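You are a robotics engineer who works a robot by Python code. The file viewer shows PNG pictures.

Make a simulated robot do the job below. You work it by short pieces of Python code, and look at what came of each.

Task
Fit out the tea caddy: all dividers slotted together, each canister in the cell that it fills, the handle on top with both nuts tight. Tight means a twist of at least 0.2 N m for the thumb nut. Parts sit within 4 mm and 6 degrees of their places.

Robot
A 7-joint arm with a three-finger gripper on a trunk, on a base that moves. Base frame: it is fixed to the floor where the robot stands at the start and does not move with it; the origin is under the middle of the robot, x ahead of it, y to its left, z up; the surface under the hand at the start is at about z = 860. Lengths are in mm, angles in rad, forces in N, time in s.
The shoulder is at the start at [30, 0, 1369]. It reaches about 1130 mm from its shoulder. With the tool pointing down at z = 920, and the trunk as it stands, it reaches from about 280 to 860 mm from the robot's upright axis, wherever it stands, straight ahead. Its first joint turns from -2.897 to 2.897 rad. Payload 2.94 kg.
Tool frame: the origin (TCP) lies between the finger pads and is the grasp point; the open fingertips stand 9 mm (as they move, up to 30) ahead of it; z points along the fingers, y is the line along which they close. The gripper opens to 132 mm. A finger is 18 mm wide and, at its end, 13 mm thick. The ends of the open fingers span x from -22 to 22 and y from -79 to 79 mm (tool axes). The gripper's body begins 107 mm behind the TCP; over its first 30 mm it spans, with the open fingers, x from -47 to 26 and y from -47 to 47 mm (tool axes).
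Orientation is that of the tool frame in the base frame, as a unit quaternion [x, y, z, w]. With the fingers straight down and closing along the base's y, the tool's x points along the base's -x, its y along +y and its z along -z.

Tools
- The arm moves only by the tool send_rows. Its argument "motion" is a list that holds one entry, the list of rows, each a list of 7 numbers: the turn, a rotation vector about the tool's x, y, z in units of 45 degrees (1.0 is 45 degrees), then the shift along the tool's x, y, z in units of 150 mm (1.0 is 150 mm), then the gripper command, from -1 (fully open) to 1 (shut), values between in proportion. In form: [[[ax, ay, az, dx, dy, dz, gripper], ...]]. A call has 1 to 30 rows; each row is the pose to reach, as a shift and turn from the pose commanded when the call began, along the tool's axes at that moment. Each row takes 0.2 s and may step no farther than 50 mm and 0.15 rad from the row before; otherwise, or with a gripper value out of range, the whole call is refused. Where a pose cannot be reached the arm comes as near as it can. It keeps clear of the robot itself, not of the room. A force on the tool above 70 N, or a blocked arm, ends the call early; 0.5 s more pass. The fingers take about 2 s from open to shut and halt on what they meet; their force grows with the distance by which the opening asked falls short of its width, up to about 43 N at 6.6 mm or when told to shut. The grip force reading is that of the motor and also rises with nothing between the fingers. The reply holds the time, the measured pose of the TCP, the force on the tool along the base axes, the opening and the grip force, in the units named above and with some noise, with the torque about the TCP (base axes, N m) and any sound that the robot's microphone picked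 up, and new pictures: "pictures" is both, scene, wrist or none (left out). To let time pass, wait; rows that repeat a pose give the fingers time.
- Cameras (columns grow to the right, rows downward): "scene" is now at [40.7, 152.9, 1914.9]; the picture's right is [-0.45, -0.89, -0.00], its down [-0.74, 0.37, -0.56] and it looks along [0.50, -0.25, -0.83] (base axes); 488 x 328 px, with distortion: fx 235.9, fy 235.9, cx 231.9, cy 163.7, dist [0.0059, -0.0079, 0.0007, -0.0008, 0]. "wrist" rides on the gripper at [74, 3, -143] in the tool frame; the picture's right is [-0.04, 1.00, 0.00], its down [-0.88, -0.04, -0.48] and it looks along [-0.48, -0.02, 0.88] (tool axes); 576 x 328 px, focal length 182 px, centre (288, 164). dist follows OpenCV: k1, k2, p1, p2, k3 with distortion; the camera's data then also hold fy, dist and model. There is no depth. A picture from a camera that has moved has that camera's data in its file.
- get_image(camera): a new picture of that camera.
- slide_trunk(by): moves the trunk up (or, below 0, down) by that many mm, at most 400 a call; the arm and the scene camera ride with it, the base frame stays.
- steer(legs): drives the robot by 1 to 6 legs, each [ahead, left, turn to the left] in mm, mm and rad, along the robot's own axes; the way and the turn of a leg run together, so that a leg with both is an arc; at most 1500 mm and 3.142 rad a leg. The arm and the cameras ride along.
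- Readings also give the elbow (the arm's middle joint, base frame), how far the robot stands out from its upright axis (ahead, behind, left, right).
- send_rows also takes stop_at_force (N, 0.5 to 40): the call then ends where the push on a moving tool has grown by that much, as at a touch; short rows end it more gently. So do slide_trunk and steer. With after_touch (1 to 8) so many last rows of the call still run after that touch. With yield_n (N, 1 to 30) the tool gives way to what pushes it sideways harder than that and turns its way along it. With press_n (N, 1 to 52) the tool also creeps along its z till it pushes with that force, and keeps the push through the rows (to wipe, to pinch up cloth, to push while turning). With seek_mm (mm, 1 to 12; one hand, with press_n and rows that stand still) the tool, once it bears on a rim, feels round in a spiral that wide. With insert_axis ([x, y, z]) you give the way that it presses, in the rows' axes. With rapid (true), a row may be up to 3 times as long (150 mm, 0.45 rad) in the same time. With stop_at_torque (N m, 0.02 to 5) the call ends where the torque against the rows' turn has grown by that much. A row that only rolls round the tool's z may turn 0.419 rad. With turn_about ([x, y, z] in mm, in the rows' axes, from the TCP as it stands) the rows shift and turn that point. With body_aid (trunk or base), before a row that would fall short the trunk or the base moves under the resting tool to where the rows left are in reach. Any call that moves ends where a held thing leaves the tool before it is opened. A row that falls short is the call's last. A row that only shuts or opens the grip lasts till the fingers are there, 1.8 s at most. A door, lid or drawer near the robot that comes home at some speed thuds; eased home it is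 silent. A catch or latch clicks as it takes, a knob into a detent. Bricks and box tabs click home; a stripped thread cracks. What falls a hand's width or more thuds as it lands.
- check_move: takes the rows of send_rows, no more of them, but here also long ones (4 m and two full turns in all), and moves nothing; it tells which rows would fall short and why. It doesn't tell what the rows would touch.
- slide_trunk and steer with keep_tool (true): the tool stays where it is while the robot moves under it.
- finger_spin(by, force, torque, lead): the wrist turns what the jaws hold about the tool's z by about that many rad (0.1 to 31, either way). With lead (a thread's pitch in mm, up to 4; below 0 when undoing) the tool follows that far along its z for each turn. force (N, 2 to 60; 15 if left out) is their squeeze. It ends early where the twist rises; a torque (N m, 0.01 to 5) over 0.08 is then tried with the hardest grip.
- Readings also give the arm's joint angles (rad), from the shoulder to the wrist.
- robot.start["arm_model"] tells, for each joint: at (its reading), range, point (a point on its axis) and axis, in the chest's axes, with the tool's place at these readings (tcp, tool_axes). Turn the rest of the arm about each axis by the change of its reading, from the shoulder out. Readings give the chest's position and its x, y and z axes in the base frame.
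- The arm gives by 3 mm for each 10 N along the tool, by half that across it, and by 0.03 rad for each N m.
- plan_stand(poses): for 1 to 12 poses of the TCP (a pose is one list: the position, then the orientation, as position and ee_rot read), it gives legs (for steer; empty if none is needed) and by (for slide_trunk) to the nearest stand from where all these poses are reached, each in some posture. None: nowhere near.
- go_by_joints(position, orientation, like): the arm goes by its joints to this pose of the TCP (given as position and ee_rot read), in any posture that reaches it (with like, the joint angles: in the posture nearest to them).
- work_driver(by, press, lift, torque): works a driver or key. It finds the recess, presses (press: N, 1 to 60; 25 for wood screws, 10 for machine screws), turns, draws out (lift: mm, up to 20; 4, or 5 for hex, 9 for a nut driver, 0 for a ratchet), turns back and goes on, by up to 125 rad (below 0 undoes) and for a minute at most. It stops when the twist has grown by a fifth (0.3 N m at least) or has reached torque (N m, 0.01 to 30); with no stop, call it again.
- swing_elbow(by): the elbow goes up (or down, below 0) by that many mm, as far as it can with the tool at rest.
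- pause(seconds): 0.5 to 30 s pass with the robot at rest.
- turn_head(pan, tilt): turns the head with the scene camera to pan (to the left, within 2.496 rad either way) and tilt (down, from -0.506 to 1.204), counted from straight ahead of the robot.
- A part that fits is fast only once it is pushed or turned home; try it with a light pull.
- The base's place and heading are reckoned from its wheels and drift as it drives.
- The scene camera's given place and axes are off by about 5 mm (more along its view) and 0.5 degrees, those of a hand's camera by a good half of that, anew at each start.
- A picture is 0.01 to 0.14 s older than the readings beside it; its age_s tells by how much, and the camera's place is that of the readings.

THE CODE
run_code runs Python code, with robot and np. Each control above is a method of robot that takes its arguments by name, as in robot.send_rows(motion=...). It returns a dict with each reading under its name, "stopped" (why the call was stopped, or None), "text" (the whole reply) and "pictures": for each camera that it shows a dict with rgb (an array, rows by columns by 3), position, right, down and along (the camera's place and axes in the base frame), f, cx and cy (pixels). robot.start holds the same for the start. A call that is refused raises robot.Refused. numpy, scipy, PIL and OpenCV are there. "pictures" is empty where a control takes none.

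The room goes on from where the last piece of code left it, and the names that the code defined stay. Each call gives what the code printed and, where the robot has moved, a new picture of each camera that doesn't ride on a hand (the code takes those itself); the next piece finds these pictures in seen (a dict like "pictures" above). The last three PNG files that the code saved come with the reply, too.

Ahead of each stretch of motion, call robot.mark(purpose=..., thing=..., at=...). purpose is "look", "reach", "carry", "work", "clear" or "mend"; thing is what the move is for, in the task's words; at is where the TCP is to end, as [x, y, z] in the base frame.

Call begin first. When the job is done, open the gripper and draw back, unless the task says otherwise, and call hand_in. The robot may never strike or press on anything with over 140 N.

Request:
begin()

```text
The code runs in /workdir/runs/start0.
clock: 0.0
position: [325.0, -416.5, 1136.2]
ee_rot: [0.001, 1.0, 0.0, -0.001]
ft_force: [0.0, 0.3, 0.8]
ft_torque: [0.02, -0.03, -0.04]
gripper_width: 132.1
grasp_force: 0.1
joint angles: [0.956, 0.188, 0.597, 1.728, 0.002, 0.627, -0.958]
elbow: [159.9, -189.4, 1718.7]
trunk travel left (down, up): [-433.0, 107.0]
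robot x, y, heading: [1.2, -0.7, 0.003]
stands out: [389.0, 289.0, 270.0, 505.0]
chest position: [3.4, -3.4, 1369.5]
chest axes: [[1.0, 0.0, -0.0028], [0.0, 1.0, 0.0022], [0.0028, -0.0022, 1.0]]
head pan, tilt: [-0.464, 0.974]
at 0 s; pictures: scene
```

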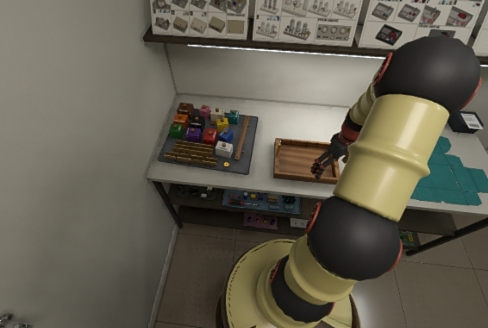

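```python
from PIL import Image
import cv2, json
print({k:v for k,v in robot.start.items() if k not in ('pictures',)})
def save(p,name,s=3,crop=None):
    im=Image.fromarray(p['rgb'] if isinstance(p,dict) else p)
    if crop: im=im.crop(crop)
    im=im.resize((im.width*s,im.height*s),Image.LANCZOS); im.save(name)
r=robot.get_image(camera='scene'); print(r.keys()); 
S=r['pictures']['scene']; print({k:v for k,v in S.items() if k!='rgb'})
w=robot.get_image(camera='wrist')['pictures']['wrist']; print({k:v for k,v in w.items() if k!='rgb'})
save(S,'s.png',3); save(S,'s2.png',7,(140,80,360,200)); save(w,'w.png',2)
```

```text
{'stopped': None, 'text': 'clock: 0.0\nposition: [325.0, -416.5, 1136.2]\nee_rot: [0.001, 1.0, 0.0, -0.001]\nft_force: [0.0, 0.3, 0.8]\nft_torque: [0.02, -0.03, -0.04]\ngripper_width: 132.1\ngrasp_force: 0.1\njoint angles: [0.956, 0.188, 0.597, 1.728, 0.002, 0.627, -0.958]\nelbow: [159.9, -189.4, 1718.7]\ntrunk travel left (down, up): [-433.0, 107.0]\nrobot x, y, heading: [1.2, -0.7, 0.003]\nstands out: [389.0, 289.0, 270.0, 505.0]\nchest position: [3.4, -3.4, 1369.5]\nchest axes: [[1.0, 0.0, -0.0028], [0.0, 1.0, 0.0022], [0.0028, -0.0022, 1.0]]\nhead pan, tilt: [-0.464, 0.974]', 'clock': 0.0, 'position': [325.0, -416.5, 1136.2], 'ee_rot': [0.001, 1.0, 0.0, -0.001], 'ft_force': [0.0, 0.3, 0.8], 'ft_torque': [0.02, -0.03, -0.04], 'gripper_width': 132.1, 'grasp_force': 0.1, 'joint angles': [0.956, 0.188, 0.597, 1.728, 0.002, 0.627, -0.958], 'elbow': [159.9, -189.4, 1718.7], 'trunk travel left (down, up)': [-433.0, 107.0], 'robot x, y, heading': [1.2, -0.7, 0.003], 'stands out': [389.0, 289.0, 270.0, 505.0], 'chest position': [3.4, -3.4, 1369.5], 'chest axes': [[1.0, 0.0, -0.0028], [0.0, 1.0, 0.0022], [0.0028, -0.0022, 1.0]], 'head pan, tilt': [-0.464, 0.974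], 'arm_model': {'at': [0.95696, 0.18884, 0.5962, 1.72823, 0.00105, 0.62622, -0.95784], 'range': [[-2.86234, 2.86234], [-1.46608, 2.05949], [-0.45379, 1.65806], [0.03491, 2.56563], [-2.86234, 2.86234], [-2.00713, 2.00713], [-3.00197, 3.00197]], 'point': [[26.7, 2.6, -176.9], [26.2, 3.0, 1.1], [49.8, -30.8, 220.9], [157.4, -183.8, 350.3], [221.8, -274.9, 268.2], [317.4, -410.2, 41.7], [317.7, -410.5, -28.3]], 'axis': [[0.0028, -0.0022, -1.0], [0.8175, 0.576, 0.001], [0.8175, 0.576, 0.001], [0.8175, 0.576, 0.001], [0.3407, -0.4822, -0.8071], [0.8179, 0.5753, 0.0016], [0.0044, -0.0035, -1.0]], 'slides': [False, False, False, False, False, False, False], 'tcp': [318.6, -411.2, -226.3], 'tool_axes': [[-1.0, -0.0001, -0.0044], [-0.0001, 1.0, -0.0035], [0.0044, -0.0035, -1.0]]}}
dict_keys(['stopped', 'text', 'taken', 'pictures'])
{'position': array([  40.7,  152.9, 1914.9]), 'right': array([-4.485e-01, -8.938e-01, -8.000e-04]), 'down': array([-0.7411,  0.3724, -0.5586]), 'along': array([ 0.4996, -0.25  , -0.8294]), 'f': 235.9, 'cx': 231.9, 'cy': 163.7, 'fy': 235.9, 'dist': array([ 0.0059, -0.0079,  0.0007, -0.0008,  0.    ]), 'model': 'radial', 'age_s': 0.026}
{'position': array([ 250.7, -413.8, 1279.6]), 'right': array([4.400e-02, 9.991e-01, 8.000e-04]), 'down': array([ 0.8796, -0.0392,  0.474 ]), 'along': array([ 0.4736, -0.0201, -0.8806]), 'f': 181.9, 'cx': 288.0, 'cy': 164.0, 'age_s': 0.034}
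at 0 s; pictures: s.png, s2.png, w.png
```

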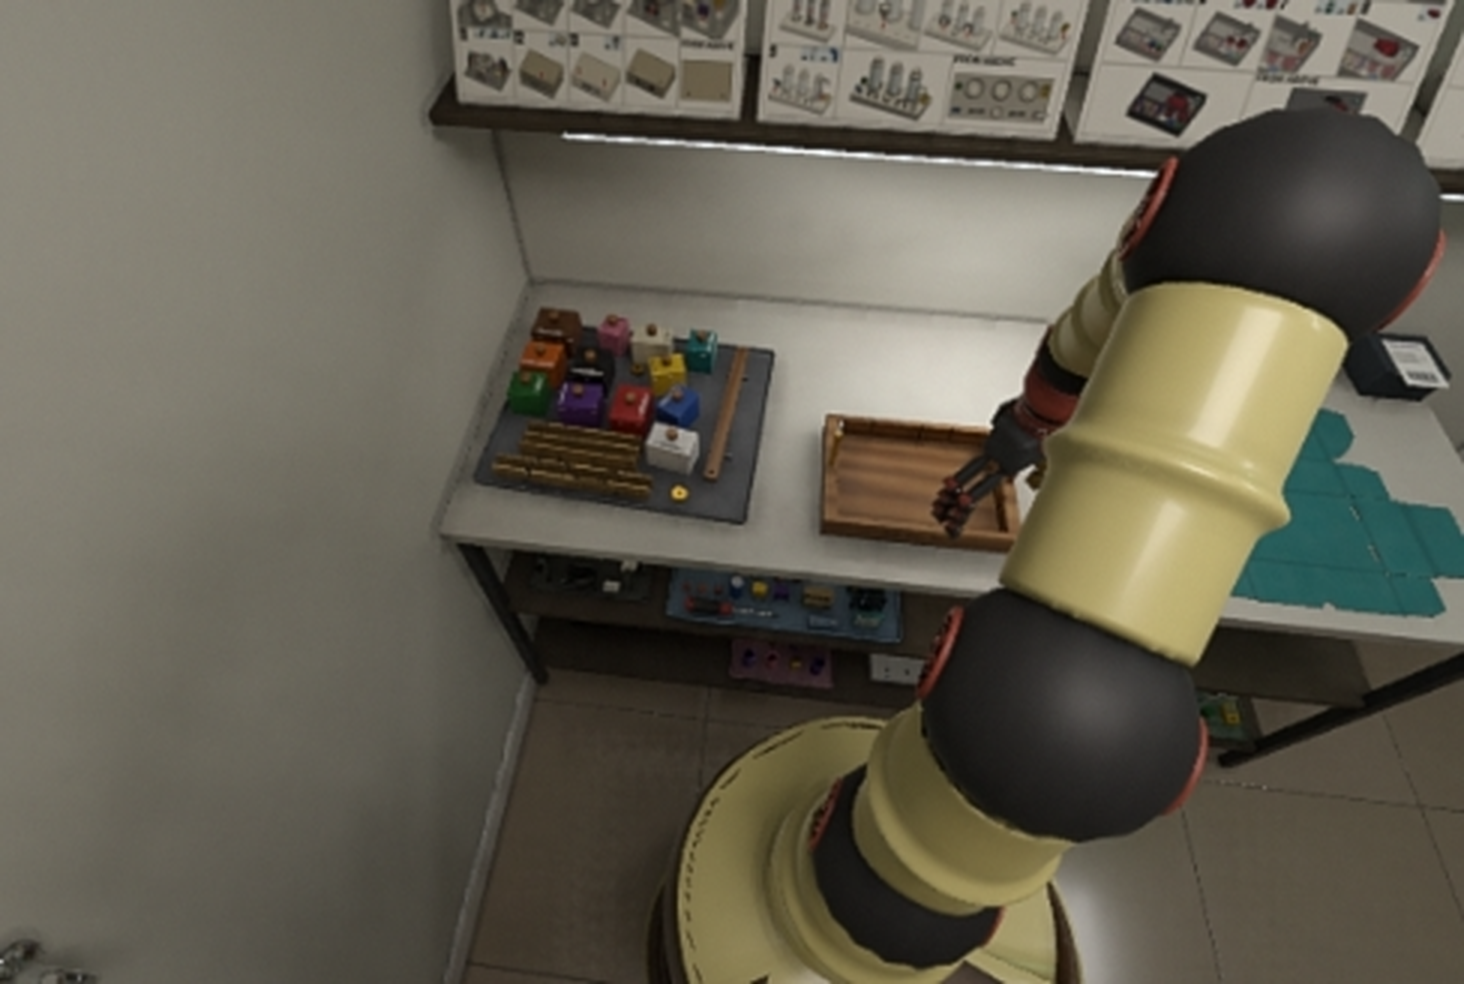

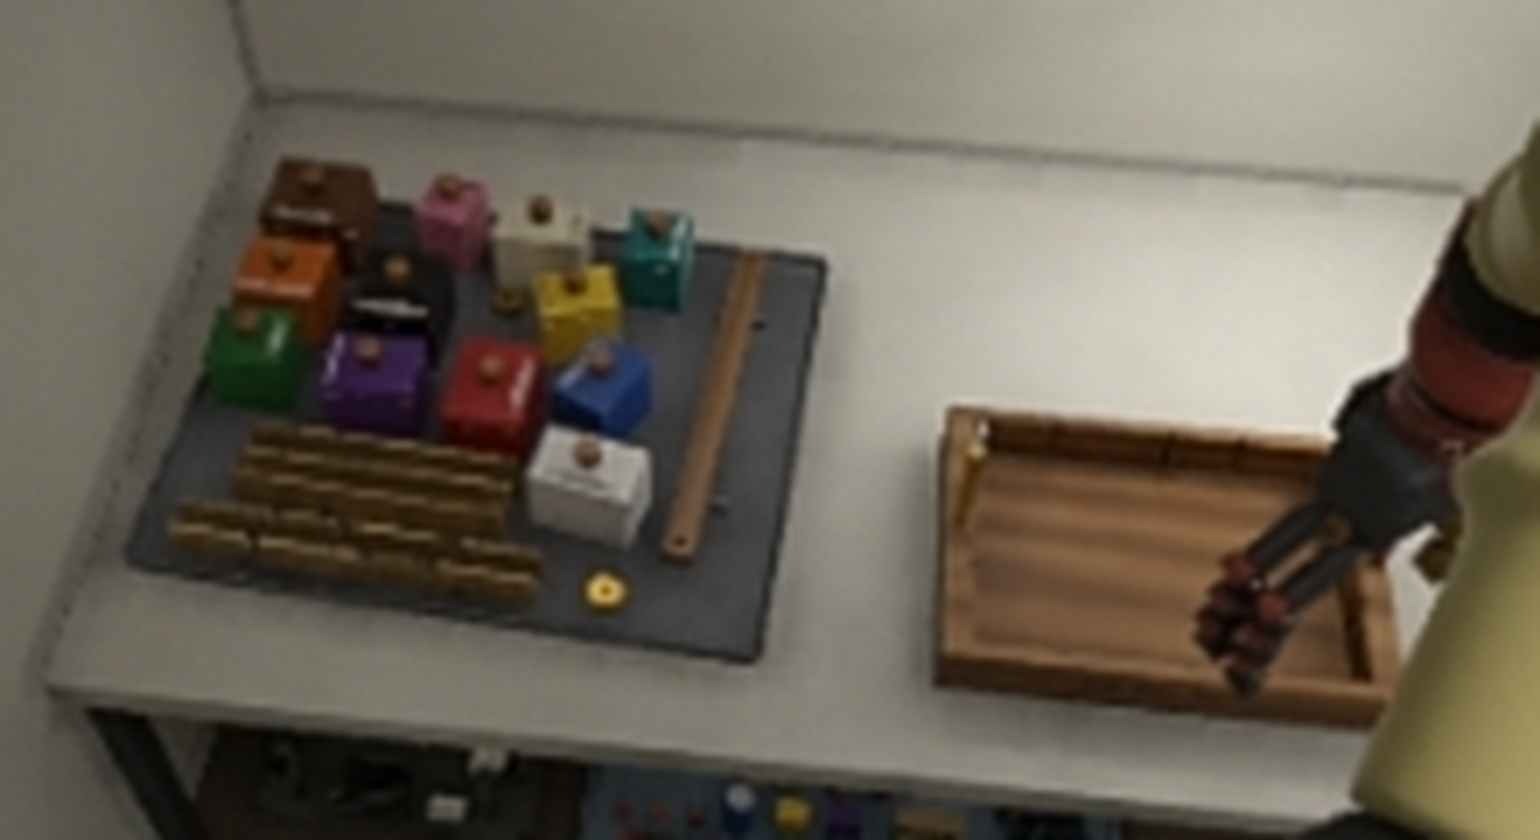

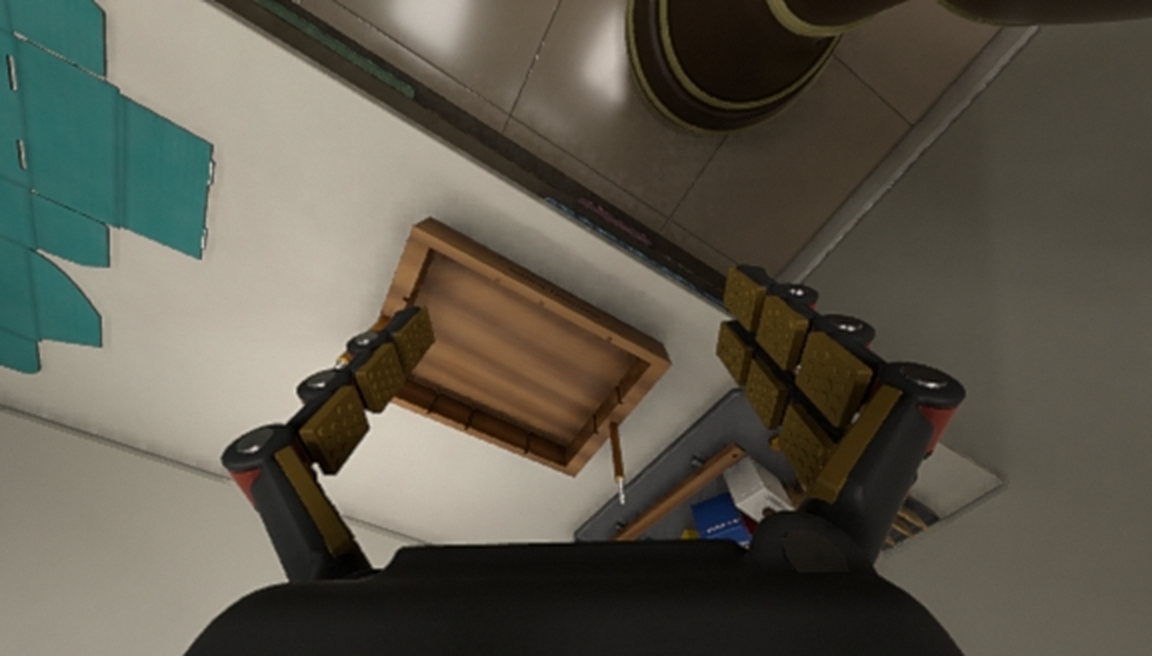

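```python
from scipy.spatial.transform import Rotation as Rot
np.set_printoptions(precision=2,suppress=True,linewidth=160)
def ray(c,u,v):
    x=(u-c['cx'])/c['f']; y=(v-c['cy'])/c.get('fy',c['f'])
    if 'dist' in c and c['dist'] is not None:
        K=np.array([[c['f'],0,c['cx']],[0,c.get('fy',c['f']),c['cy']],[0,0,1.]])
        x,y=cv2.undistortPoints(np.array([[[u,v]]],float),K,np.array(c['dist']))[0,0]
    d=np.array(c['right'])*x+np.array(c['down'])*y+np.array(c['along'])
    return d/np.linalg.norm(d)
def bp(c,u,v,z):
    d=ray(c,u,v); p=np.array(c['position']); return p+d*(z-p[2])/d[2]
def proj(c,P):
    P=np.atleast_2d(np.array(P,float))-np.array(c['position'])
    X=P@np.array(c['right']);Y=P@np.array(c['down']);Z=P@np.array(c['along'])
    x=X/Z;y=Y/Z
    if 'dist' in c and c['dist'] is not None:
        k1,k2,p1,p2,k3=c['dist']; r2=x*x+y*y; g=1+k1*r2+k2*r2**2+k3*r2**3
        x,y=x*g+2*p1*x*y+p2*(r2+2*x*x), y*g+p1*(r2+2*y*y)+2*p2*x*y
    return np.stack([c['f']*x+c['cx'],c.get('fy',c['f'])*y+c['cy']],1)
def s2(u,v): return (140+(u+.5)/7-.5, 80+(v+.5)/7-.5)
for n,(u,v,z) in dict(tFL=(935,685,860),tFR=(1385,725,860),tBLtop=(948,408,900),mFL=(128,565,860),mFR=(758,662,860),mBR=(828,260,860),tabFL=(45,688,860),tabBL=(255,97,860),tabB=(1450,188,860),tabF=(1350,820,860),nut=(605,590,868),nut2=(510,300,868),h0=(680,540,880),h1=(752,255,880),white=(588,453,920),brown=(312,178,920),green=(248,322,920),teal=(657,222,920)).items():
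    print(n,bp(S,*s2(u,v),z))
def avg(cam,n=8):
    ps=[robot.get_image(camera=cam)['pictures'][cam] for i in range(n)]
    p=dict(ps[-1]); p['rgb']=np.mean([q['rgb'].astype(float) for q in ps],0).round().astype(np.uint8); return p
S0=avg('scene',12); W0=avg('wrist',12)
save(S0,'s.png',5,(140,0,488,60)); save(S0,'s2.png',12,(150,95,265,180)); save(W0,'w.png',6,(160,95,400,275))
```

```text
tFL [ 503.35 -317.78  860.  ]
tFR [ 327.39 -593.06  860.  ]
tBLtop [ 699.65 -447.04  900.  ]
mFL [877.09 184.74 860.  ]
mFR [ 579.72 -210.16  860.  ]
mBR [ 918.89 -467.83  860.  ]
tabFL [796.9  271.81 860.  ]
tabBL [1355.94  -84.76  860.  ]
tabB [  741.81 -1026.18   860.  ]
tabF [ 278.8  -519.74  860.  ]
nut [ 684.58 -134.01  868.  ]
nut2 [ 994.11 -192.56  868.  ]
h0 [ 693.05 -202.65  880.  ]
h1 [ 937.37 -399.71  880.  ]
white [ 772.75 -163.45  920.  ]
brown [1157.28  -80.4   920.  ]
green [1020.12   25.29  920.  ]
teal [ 973.68 -324.74  920.  ]
at 0 s; pictures: s.png, s2.png, w.png
```

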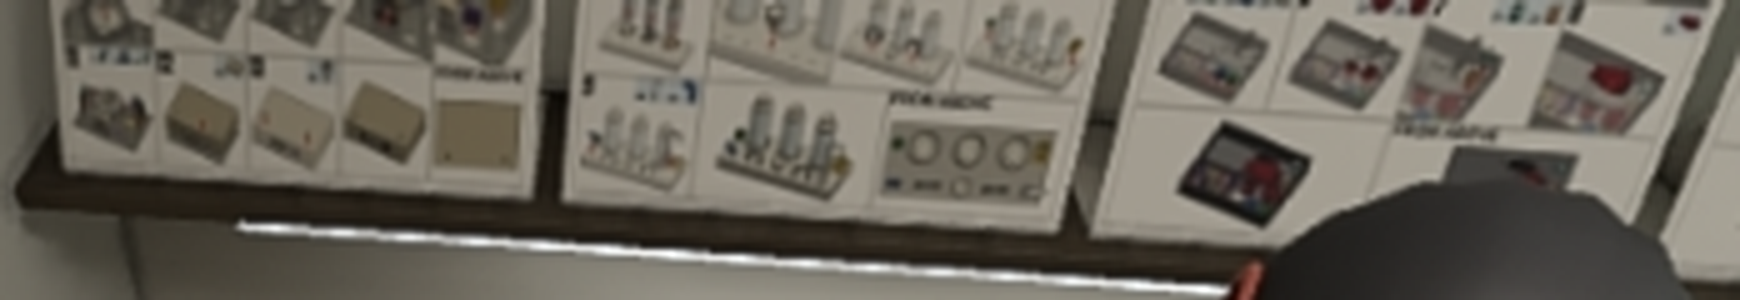

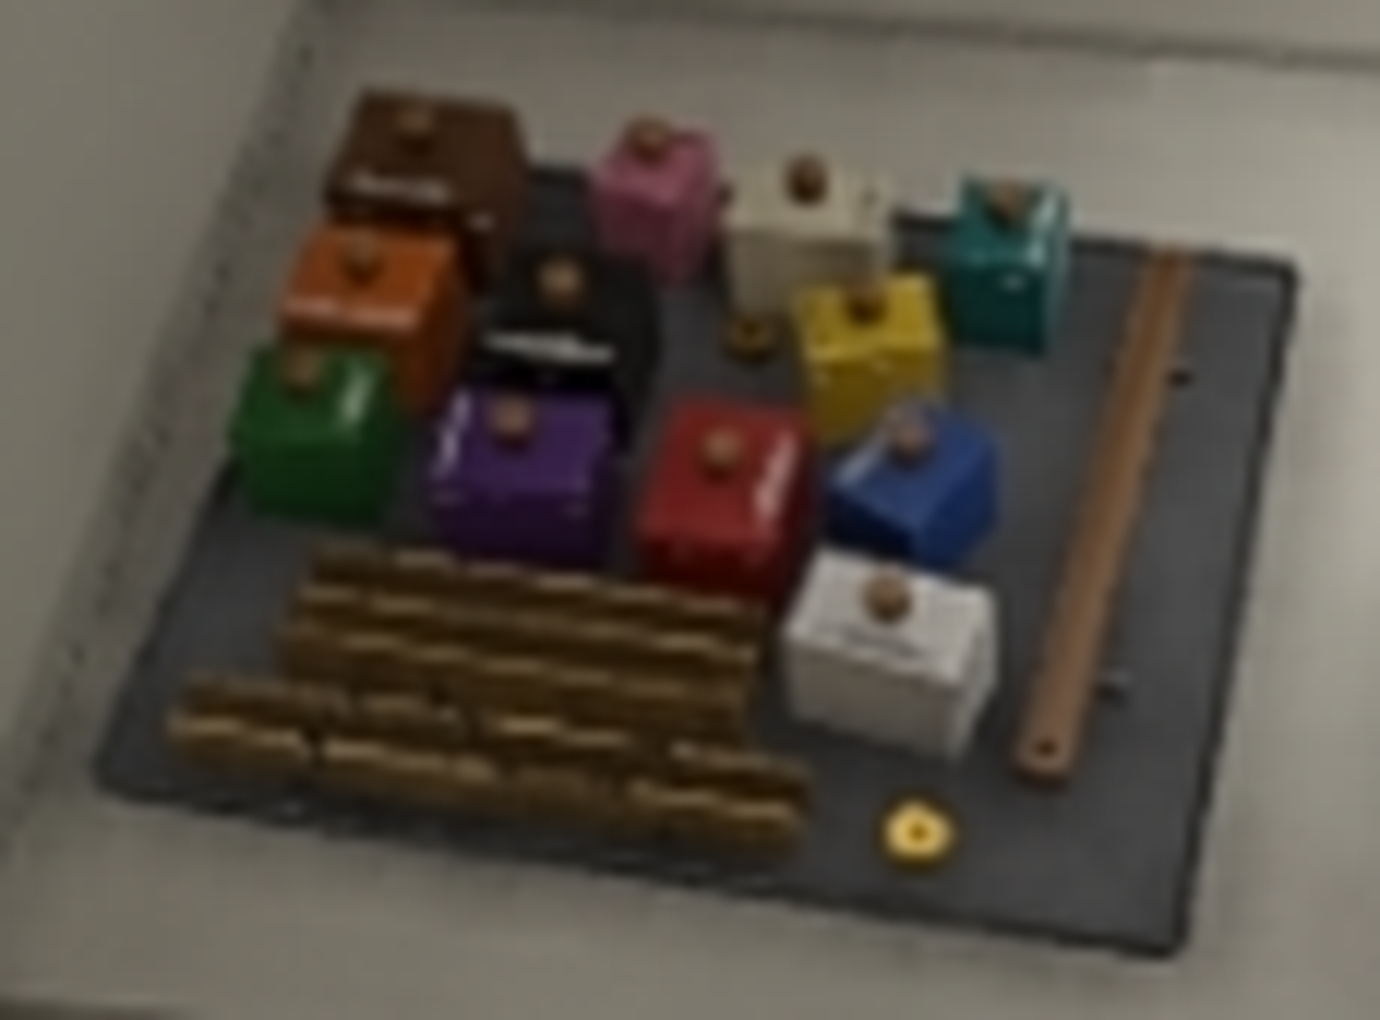

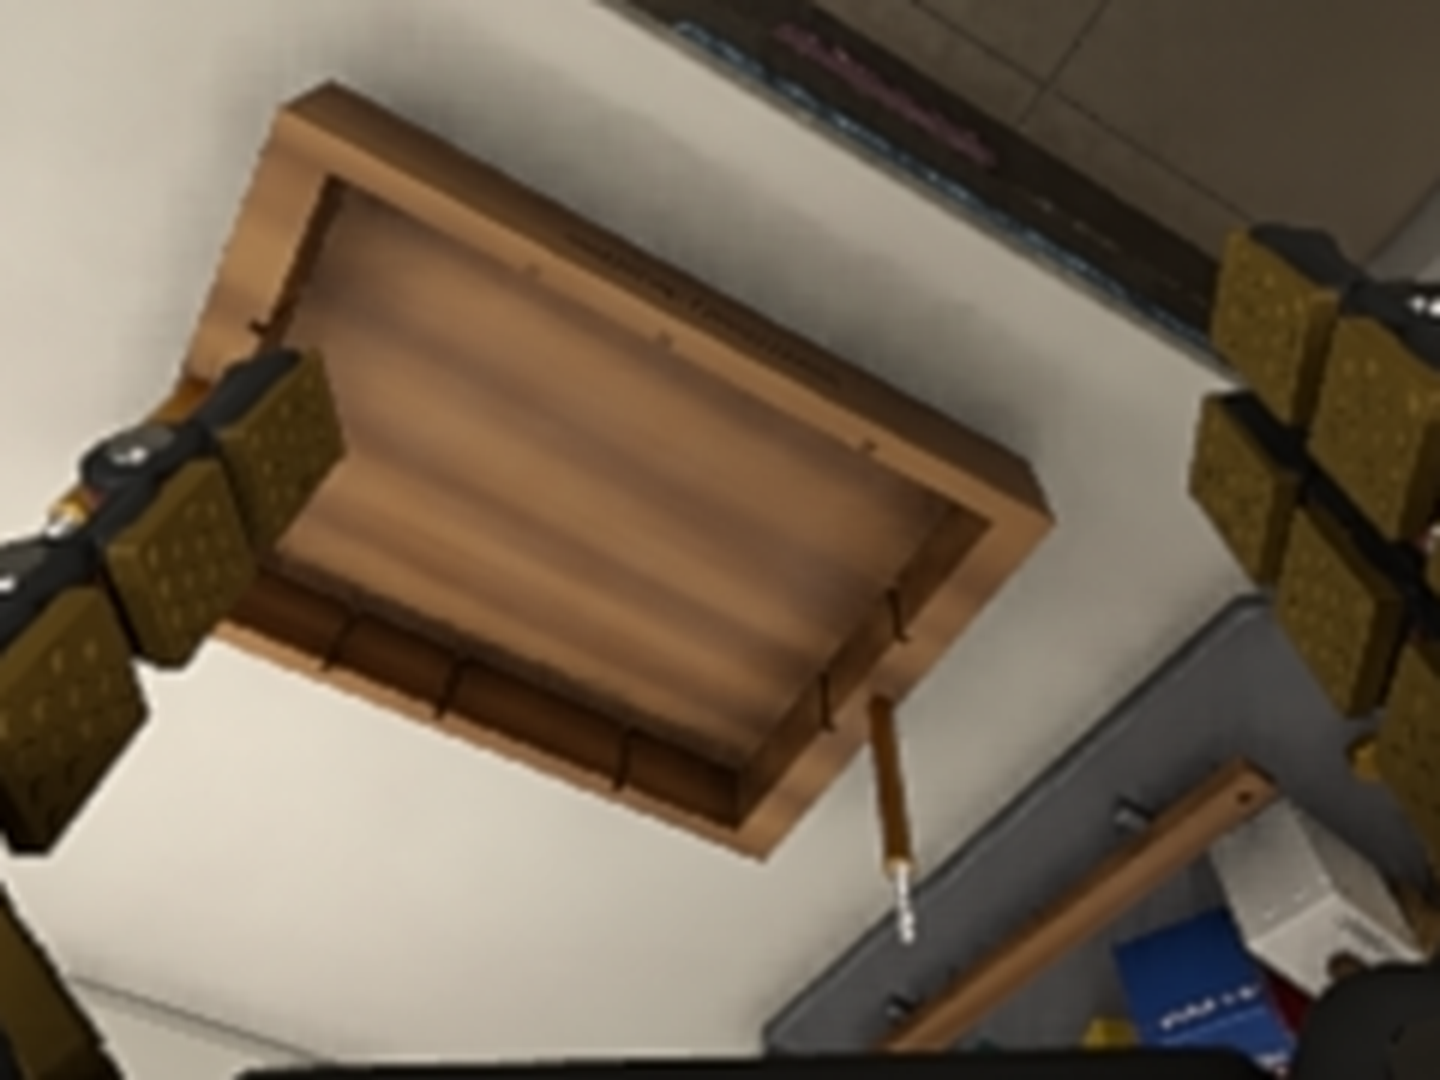

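```python
pA=bp(S,*s2(45,688),860); pB=bp(S,*s2(1350,820),860)
bdir=(pA-pB)/np.linalg.norm(pA-pB); adir=np.array([bdir[1],-bdir[0],0]); th=np.arctan2(adir[1],adir[0]); print(th,adir,bdir,pA@adir,pA@bdir)
for uv in [(432,118),(432,112),(455,75),(565,135)]:
    d=ray(S,uv[0]/3,uv[1]/3); p=S['position']
    for b in (664,620):
        t=(b-p@bdir)/(d@bdir); q=p+t*d; print(uv,b,q@adir,q[2])
# base rim
for uv in [(650,900),(700,775),(850,718),(1080,950)]:
    for z in (0,150,300):
        q=bp(S,uv[0]/3,uv[1]/3,z); print(uv,z,np.hypot(q[0],q[1]).round())
def TB(a,b,z): return adir*a+bdir*b+np.array([0,0,z])
def Rdown(yaw):  # yaw=0: tool x to -X, y to +Y
    return Rot.from_euler('z',yaw)*Rot.from_quat([0,1,0,0])
poses=[list(TB(a,b,z))+list(Rdown(th).as_quat()) for a,b,z in [(1012,567,940),(1012,567,1050),(715,-305,1000),(715,-305,1100),(670,450,900),(830,-280,930),(640,200,880)]]
print(robot.plan_stand(poses=poses))
```

```text
-0.5795649521594972 [ 0.84 -0.55  0.  ] [0.55 0.84 0.  ] 517.9095517347647 663.8515953899024
(432, 118) 664 956.0431052201811 1346.836596128302
(432, 118) 620 869.9126886585889 1395.4855413424493
(432, 112) 664 961.7993803449318 1352.8022987523473
(432, 112) 620 875.1759964292148 1400.940341243061
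(455, 75) 664 1074.84665545633 1352.0813176736697
(455, 75) 620 978.5419038340865 1400.2811049780046
(565, 135) 664 1602.0960086908176 960.0639713027724
(565, 135) 620 1460.6376268137856 1041.836120911405
(650, 900) 0 282.0
(650, 900) 150 271.0
(650, 900) 300 259.0
(700, 775) 0 406.0
(700, 775) 150 377.0
(700, 775) 300 348.0
(850, 718) 0 584.0
(850, 718) 150 531.0
(850, 718) 300 478.0
(1080, 950) 0 717.0
(1080, 950) 150 649.0
(1080, 950) 300 580.0
{'stopped': None, 'text': 'legs: None\nby: None', 'legs': None, 'by': None, 'pictures': {}}
at 0 s; pictures: scene
```

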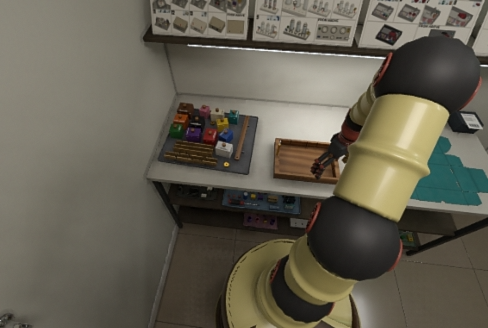

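```python
def ps(L):
    poses=[list(map(float,TB(a,b,z)))+list(map(float,Rdown(th).as_quat())) for a,b,z in L]
    r=robot.plan_stand(poses=poses); print(L,r['text'].replace('\n',' '))
ps([(1012,567,940)]); ps([(715,-305,1000)]); ps([(1012,567,940),(715,-305,1000)]); ps([(1012,567,940),(830,-280,930)]); ps([(670,450,900),(830,-280,930)]); ps([(1012,567,940),(830,0,930)])
AM=robot.start['arm_model']
def fk(q,chest_p=np.zeros(3),chest_R=np.eye(3)):
    R=np.eye(3);t=np.zeros(3);pts=[]
    for i in range(7):
        p=np.array(AM['point'][i]);ax=np.array(AM['axis'][i]);ax/=np.linalg.norm(ax)
        pts.append(R@p+t)
        Ri=Rot.from_rotvec(ax*(q[i]-AM['at'][i])).as_matrix()
        t=R@(p-Ri@p)+t; R=R@Ri
    pts.append(R@np.array(AM['tcp'])+t)
    pts=np.array(pts)@chest_R.T+chest_p
    return pts, chest_R@R@np.array(AM['tool_axes']).T
pts,R=fk(AM['at']); print(pts, np.linalg.norm(np.diff(pts,axis=0),axis=1))
print(fk(np.zeros(7))[0])
```

```text
[(1012, 567, 940)] legs: [[375.0, 150.0, 0.0]] by: -100.0
[(715, -305, 1000)] legs: [[75.0, -75.0, 0.0]] by: 0.0
[(1012, 567, 940), (715, -305, 1000)] legs: [[375.0, 150.0, 0.0]] by: -100.0
[(1012, 567, 940), (830, -280, 930)] legs: None by: None
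[(670, 450, 900), (830, -280, 930)] legs: [[150.0, -150.0, 0.0]] by: 0.0
[(1012, 567, 940), (830, 0, 930)] legs: [[375.0, 150.0, 0.0]] by: -100.0
[[  26.7    2.6 -176.9]
 [  26.2    3.     1.1]
 [  49.8  -30.8  220.9]
 [ 157.4 -183.8  350.3]
 [ 221.8 -274.9  268.2]
 [ 317.4 -410.2   41.7]
 [ 317.7 -410.5  -28.3]
 [ 318.6 -411.2 -226.3]] [178.   223.63 227.44 138.52 280.62  70.   198.  ]
[[  26.7     2.6  -176.9 ]
 [  26.19    3.      1.1 ]
 [  25.56    3.54  224.73]
 [  66.54    4.    448.45]
 [  24.62    4.38  580.47]
 [  23.9     5.    861.09]
 [  23.67    5.12  931.09]
 [  23.11    5.55 1129.1 ]]
at 0 s; pictures: scene
```

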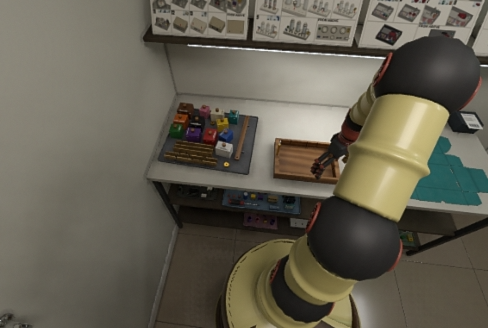

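```python
for uv in [(627,30),(650,100),(720,132),(790,105),(835,50)]:
    print(uv,[np.hypot(*bp(W0,uv[0]/2,uv[1]/2,z)[:2]).round() for z in (0,100,200,300,400)])
for uv in [(540,683),(1222,765)]:
    q=bp(S,uv[0]/3,uv[1]/3,0); print('leg',q@adir,q@bdir)
for uv in [(230,10),(480,150),(775,275)]:
    q=bp(W0,uv[0]/2,uv[1]/2,860); print('edge',q@adir,q@bdir)
for uv in [(525,690),(450,975)]:
    q=bp(S,uv[0]/3,uv[1]/3,0); print('wall',q@adir,q@bdir)
def w6(u,v): return (160+(u+.5)/6-.5, 95+(v+.5)/6-.5)
def tri(obs):
    A=np.zeros((3,3));b=np.zeros(3)
    for c,u,v in obs:
        d=ray(c,u,v);M=np.eye(3)-np.outer(d,d);A+=M;b+=M@np.array(c['position'])
    X=np.linalg.solve(A,b); return X,[ (proj(c,X)[0]-[u,v]).round(1).tolist() for c,u,v in obs]
for n,(u,v,z) in dict(FRb=(333,80,860),FLb=(1030,460,860),FRt=(283,106,900),FLt=(1057,518,900),BLt=(765,860,900),iFR=(330,175,900),iFL=(993,520,900),iBL=(738,828,900)).items():
    q=bp(W0,*w6(u,v),z); print(n,q@adir,q@bdir)
print(tri([(S,*s2(948,408)),(W0,*w6(765,860))]),tri([(S,*s2(935,685)),(W0,*w6(1030,460))]),tri([(S,*s2(983,425)),(W0,*w6(908,940))]),tri([(S,*s2(680,540)),(W0,*w6(1245,797))]))
```

```text
(627, 30) [np.float64(261.0), np.float64(274.0), np.float64(288.0), np.float64(303.0), np.float64(320.0)]
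(650, 100) [np.float64(258.0), np.float64(275.0), np.float64(292.0), np.float64(309.0), np.float64(327.0)]
(720, 132) [np.float64(272.0), np.float64(268.0), np.float64(270.0), np.float64(275.0), np.float64(285.0)]
(790, 105) [np.float64(312.0), np.float64(279.0), np.float64(251.0), np.float64(232.0), np.float64(223.0)]
(835, 50) [np.float64(338.0), np.float64(286.0), np.float64(238.0), np.float64(195.0), np.float64(164.0)]
leg 549.4575605744166 652.3542090503868
leg 538.5866659738601 -1152.6870094796293
edge 511.05328129925465 -522.3498827771685
edge 500.99580527676267 -285.8718477309108
edge 444.23301439431856 77.34258175787224
wall 525.6952305942169 688.5333183997196
wall -123.15172427103533 694.3519832212979
FRb 590.9424092411513 -307.2306959420544
FLb 590.344734270291 17.51840751688142
FRt 593.2377366830094 -309.5724155745272
FLt 592.4058888466791 22.59282548703988
BLt 832.3365755475094 23.162647977237985
iFR 607.9876898620703 -287.4449535998829
iFL 606.7872747850685 0.2801315056918904
iBL 819.3032426800918 -0.06433200287537064
(array([ 687.11, -435.59,  918.68]), [[-0.0, 0.1], [-0.1, 0.1]]) (array([ 496.97, -311.86,  872.5 ]), [[0.0, 0.1], [-0.0, 0.3]]) (array([ 588.8 , -381.08, 1034.37]), [[0.0, -0.0], [0.0, -0.1]]) (array([ 683.61, -197.51,  893.47]), [[0.0, 0.2], [-0.1, 0.3]])
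at 0 s; pictures: none, as the robot has not moved
```

```python
D=TB(210,322,0)[:2]; t=-0.58
v=np.array([[np.cos(-t/2),-np.sin(-t/2)],[np.sin(-t/2),np.cos(-t/2)]])@D/np.sinc(t/2/np.pi)
print(v)
robot.mark(purpose='reach',thing='long divider',at=list(map(float,TB(535,-95,1136))))
r=robot.steer(legs=[[float(v[0]),float(v[1]),t]]); print(r['text'])
```

```text
[297.35 252.15]
clock: 3.0
position: [402.9, -372.6, 1136.7]
ee_rot: [0.279, 0.96, 0.001, 0.0]
ft_force: [0.4, -0.6, 1.1]
ft_torque: [-0.03, -0.03, 0.02]
gripper_width: 132.1
grasp_force: 0.1
joint angles: [0.96, 0.19, 0.595, 1.728, 0.002, 0.628, -0.962]
elbow: [392.0, -90.2, 1718.2]
trunk travel left (down, up): [-433.0, 107.0]
robot x, y, heading: [354.9, 155.5, -0.565]
stands out: [387.0, 292.0, 270.0, 506.0]
chest position: [355.8, 147.6, 1367.8]
chest axes: [[0.8448, -0.5351, -0.0022], [0.5352, 0.8448, 0.0027], [0.0004, -0.0035, 1.0]]
head pan, tilt: [-0.464, 0.974]
at 3 s; pictures: scene
```

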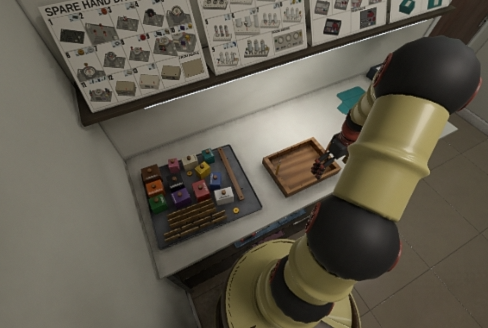

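```python
S1=avg('scene',12); W1=avg('wrist',12)
robot.mark(purpose='reach',thing='long divider',at=[402.9,-372.6,1136.7])
r=robot.slide_trunk(by=-220,keep_tool=True); print(r['text'])
S2=avg('scene',16); W2=avg('wrist',12)
save(S2,'s.png',3); save(S2,'s2.png',8,(90,90,270,250)); save(W2,'w.png',3)
```

```text
clock: 8.0
position: [406.9, -372.4, 1137.9]
ee_rot: [0.278, 0.961, 0.0, -0.001]
ft_force: [-0.2, 0.5, -0.6]
ft_torque: [-0.01, -0.04, 0.01]
gripper_width: 132.1
grasp_force: 0.0
joint angles: [0.956, -0.037, 0.464, 1.628, 0.0, 1.086, -0.958]
elbow: [387.1, 14.6, 1565.1]
trunk travel left (down, up): [-213.0, 327.0]
robot x, y, heading: [354.5, 155.4, -0.563]
stands out: [386.0, 292.0, 270.0, 505.0]
chest position: [354.7, 149.7, 1153.4]
chest axes: [[0.8449, -0.5349, -0.0024], [0.5349, 0.8449, 0.0017], [0.0011, -0.0027, 1.0]]
head pan, tilt: [-0.464, 0.974]
at 8 s; pictures: scene, s.png, s2.png, w.png
```

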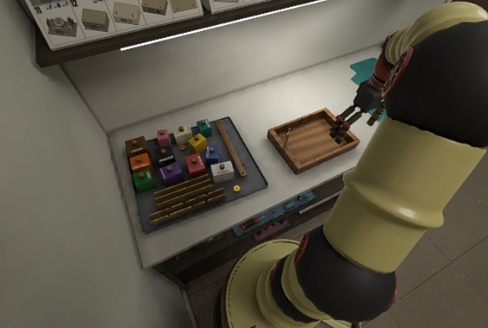

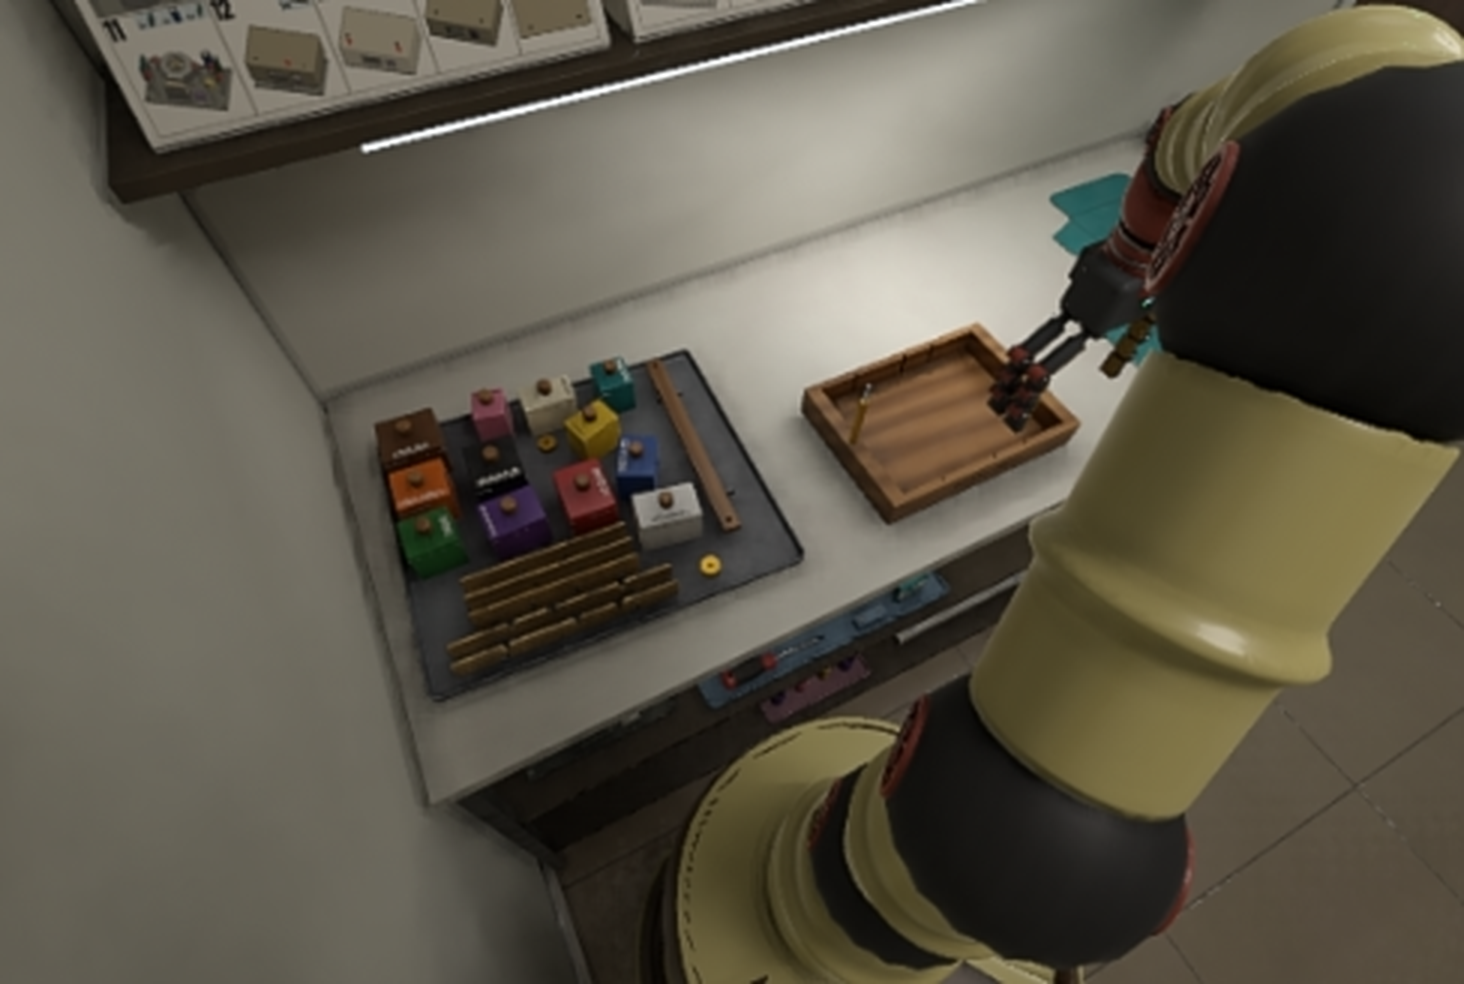

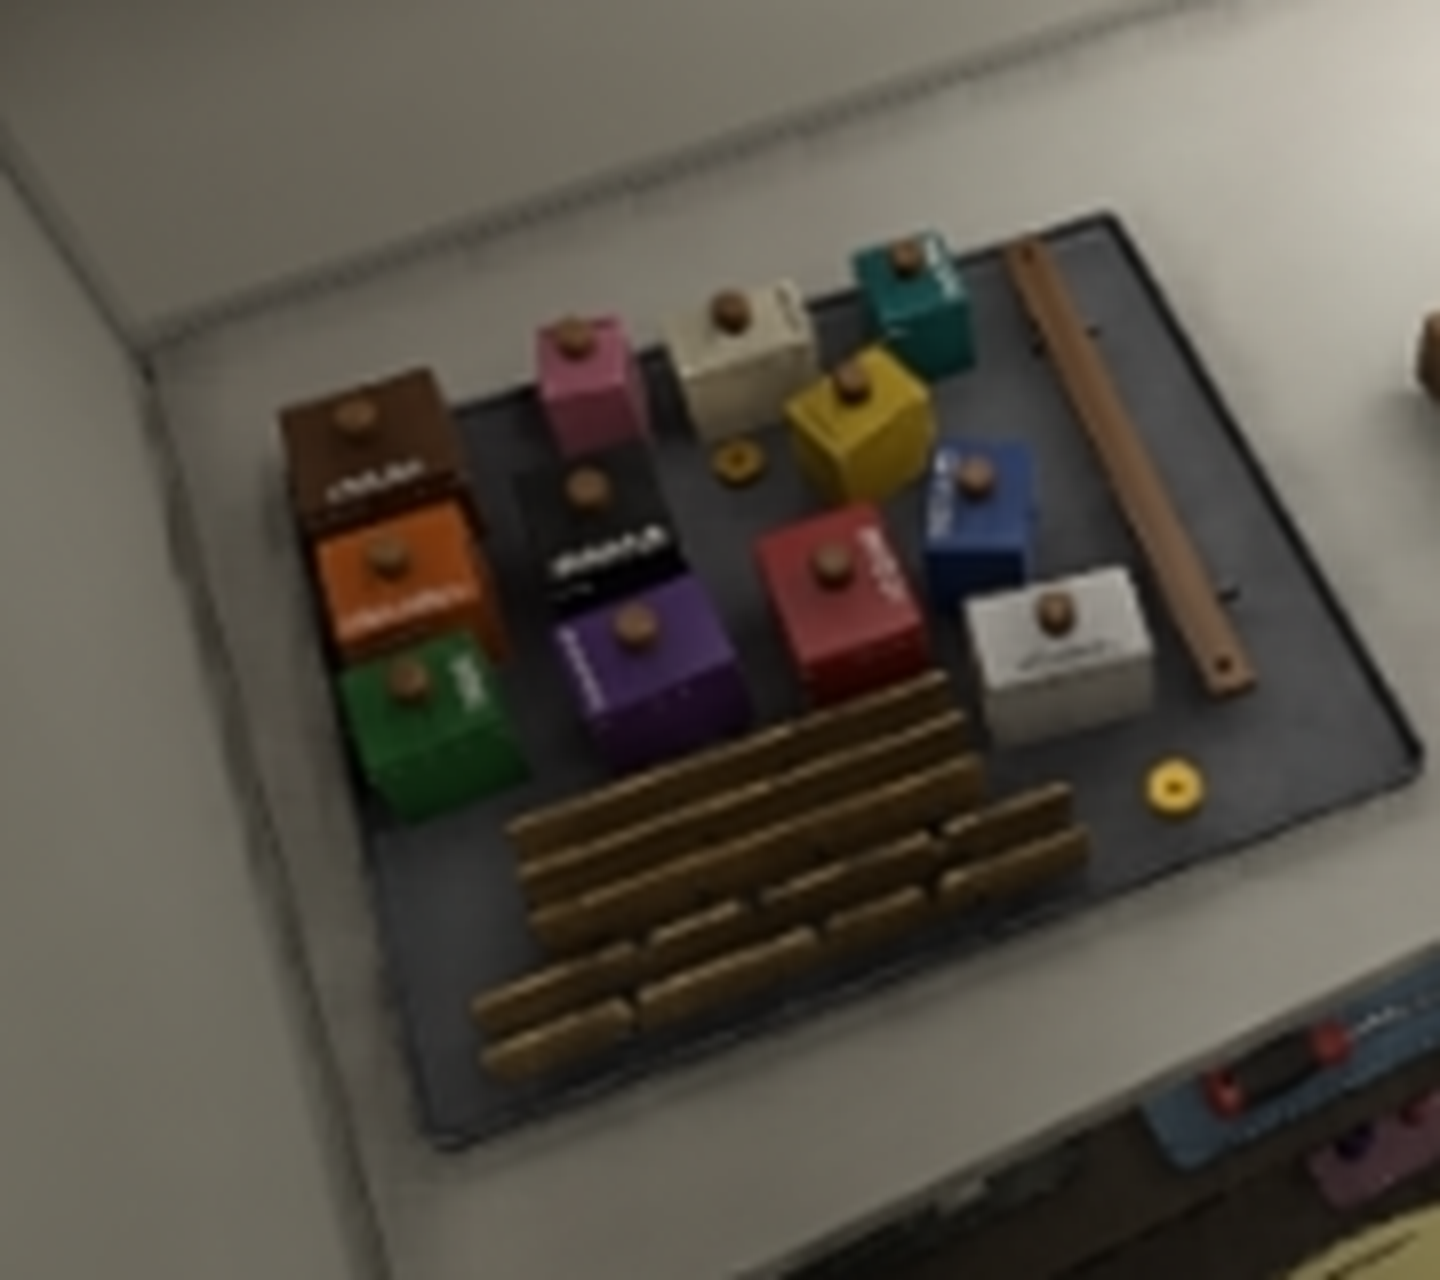

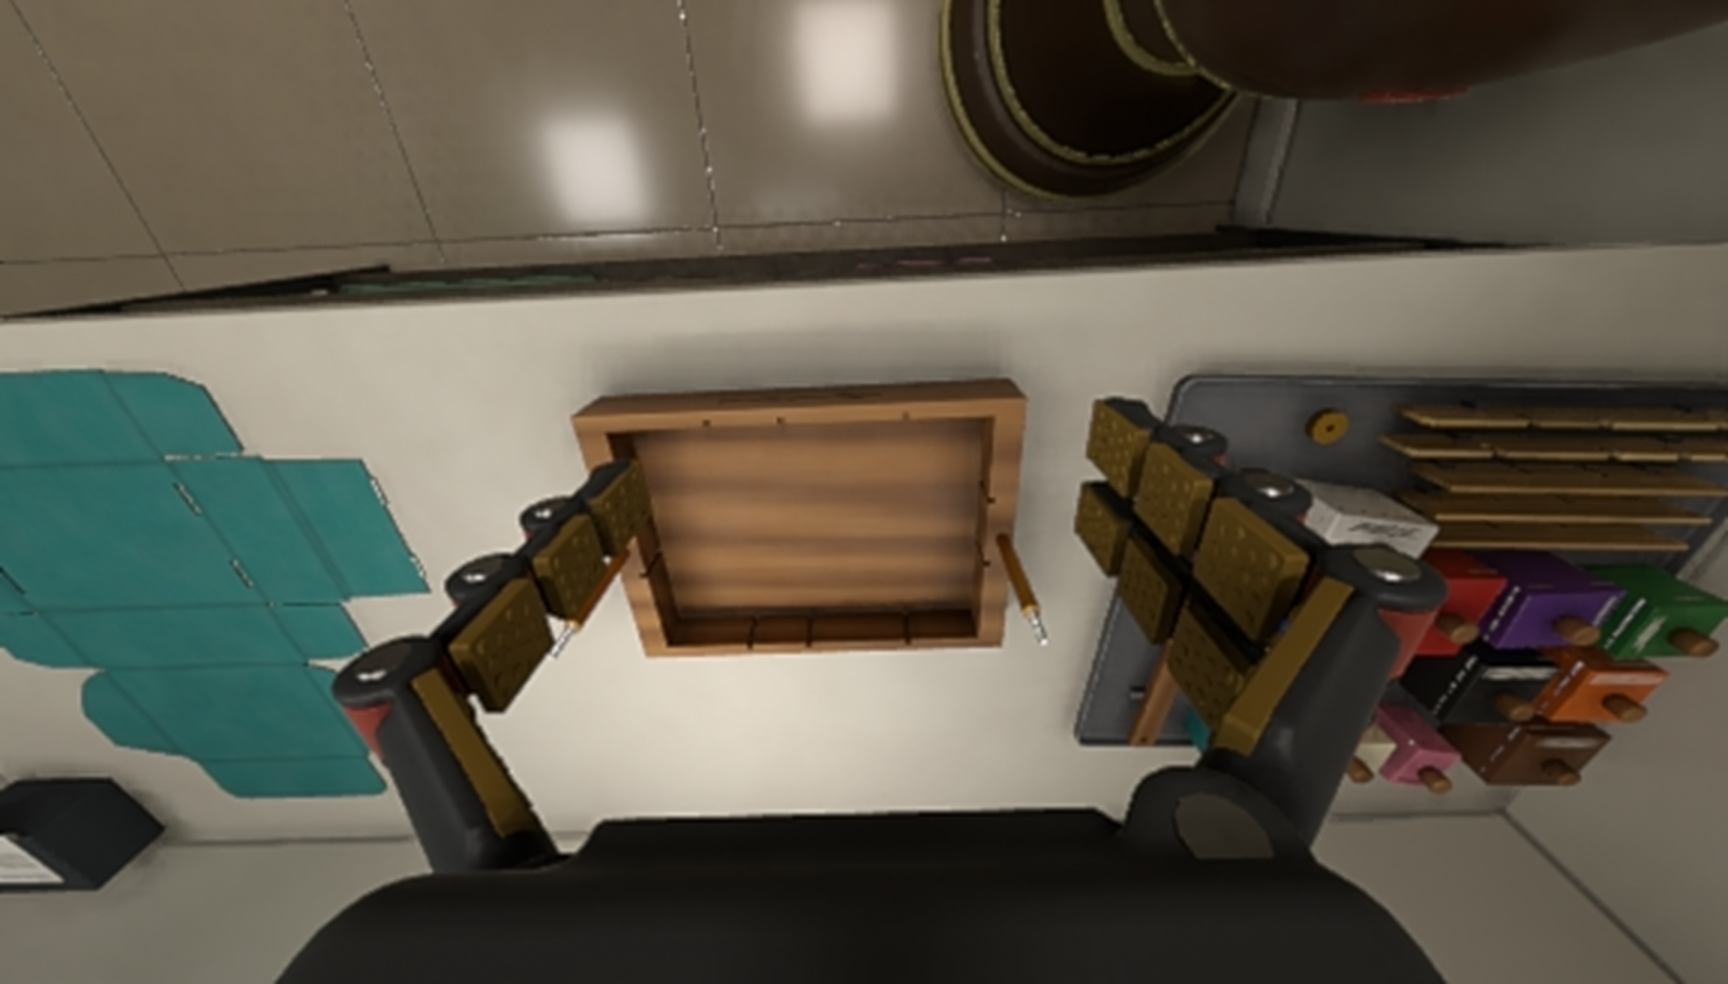

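```python
th=-0.58; RT=Rot.from_euler('z',th).as_matrix()
def toT(c):
    c=dict(c)
    for k in ('position','right','down','along'): c[k]=RT.T@np.array(c[k],float)
    for k in ('right','down','along'): c[k]=c[k]/np.linalg.norm(c[k])
    return c
def shot(cam='wrist',n=8):
    ps=[robot.get_image(camera=cam)['pictures'][cam] for i in range(n)]
    p=dict(ps[-1]); p['rgb']=np.mean([q['rgb'].astype(float) for q in ps],0).round().astype(np.uint8)
    p['sd']=np.std([q['position'] for q in ps],0)
    for k in ('position','right','down','along'): p[k]=np.mean([q[k] for q in ps],0)
    return toT(p)
W2=shot('wrist',12); S2=shot('scene',12); print(W2['sd'],S2['sd'],W2['position'],S2['position'])
S1t=toT(S1); W1t=toT(W1)
def grid(c,name,crop,s,gain=1.0,pts=None,lines=None,step=10,gamma=1.0):
    from PIL import ImageDraw
    a=c['rgb'] if isinstance(c,dict) else c
    a=np.clip(255*(a/255.*gain)**gamma,0,255).astype(np.uint8)
    im=Image.fromarray(a).crop(crop); im=im.resize((im.width*s,im.height*s),Image.BICUBIC); d=ImageDraw.Draw(im)
    f=lambda u,v:((u-crop[0]+.5)*s-.5,(v-crop[1]+.5)*s-.5)
    if step:
        for u in range(-(-crop[0]//step)*step,crop[2],step):
            x,_=f(u,0); d.line([x,0,x,6],fill=(0,255,255)); d.text((x+2,6),str(u),fill=(0,255,255))
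        for v in range(-(-crop[1]//step)*step,crop[3],step):
            _,y=f(0,v); d.line([0,y,6,y],fill=(0,255,255)); d.text((8,y-5),str(v),fill=(0,255,255))
    if pts is not None:
        for u,v in pts:
            x,y=f(u,v); d.line([x-4,y,x+4,y],fill=(0,255,0)); d.line([x,y-4,x,y+4],fill=(0,255,0))
    if lines is not None:
        for L in lines:
            d.line([f(*p) for p in L],fill=(0,255,0))
    if name: im.save(name)
    return im
def px(crop,s): return lambda x,y:(crop[0]+(x+.5)/s-.5,crop[1]+(y+.5)/s-.5)
grid(W2,'w.png',(175,115,360,230),8,1.3); grid(W2,'w2.png',(420,115,576,270),8,1.5); grid(S2,'s.png',(140,165,250,232),12,1.7)
```

```text
[0. 0. 0.] [0. 0. 0.] [ 471.7   -87.51 1280.9 ] [ 249.83  476.31 1700.  ]
at 8 s; pictures: w.png, w2.png, s.png
```

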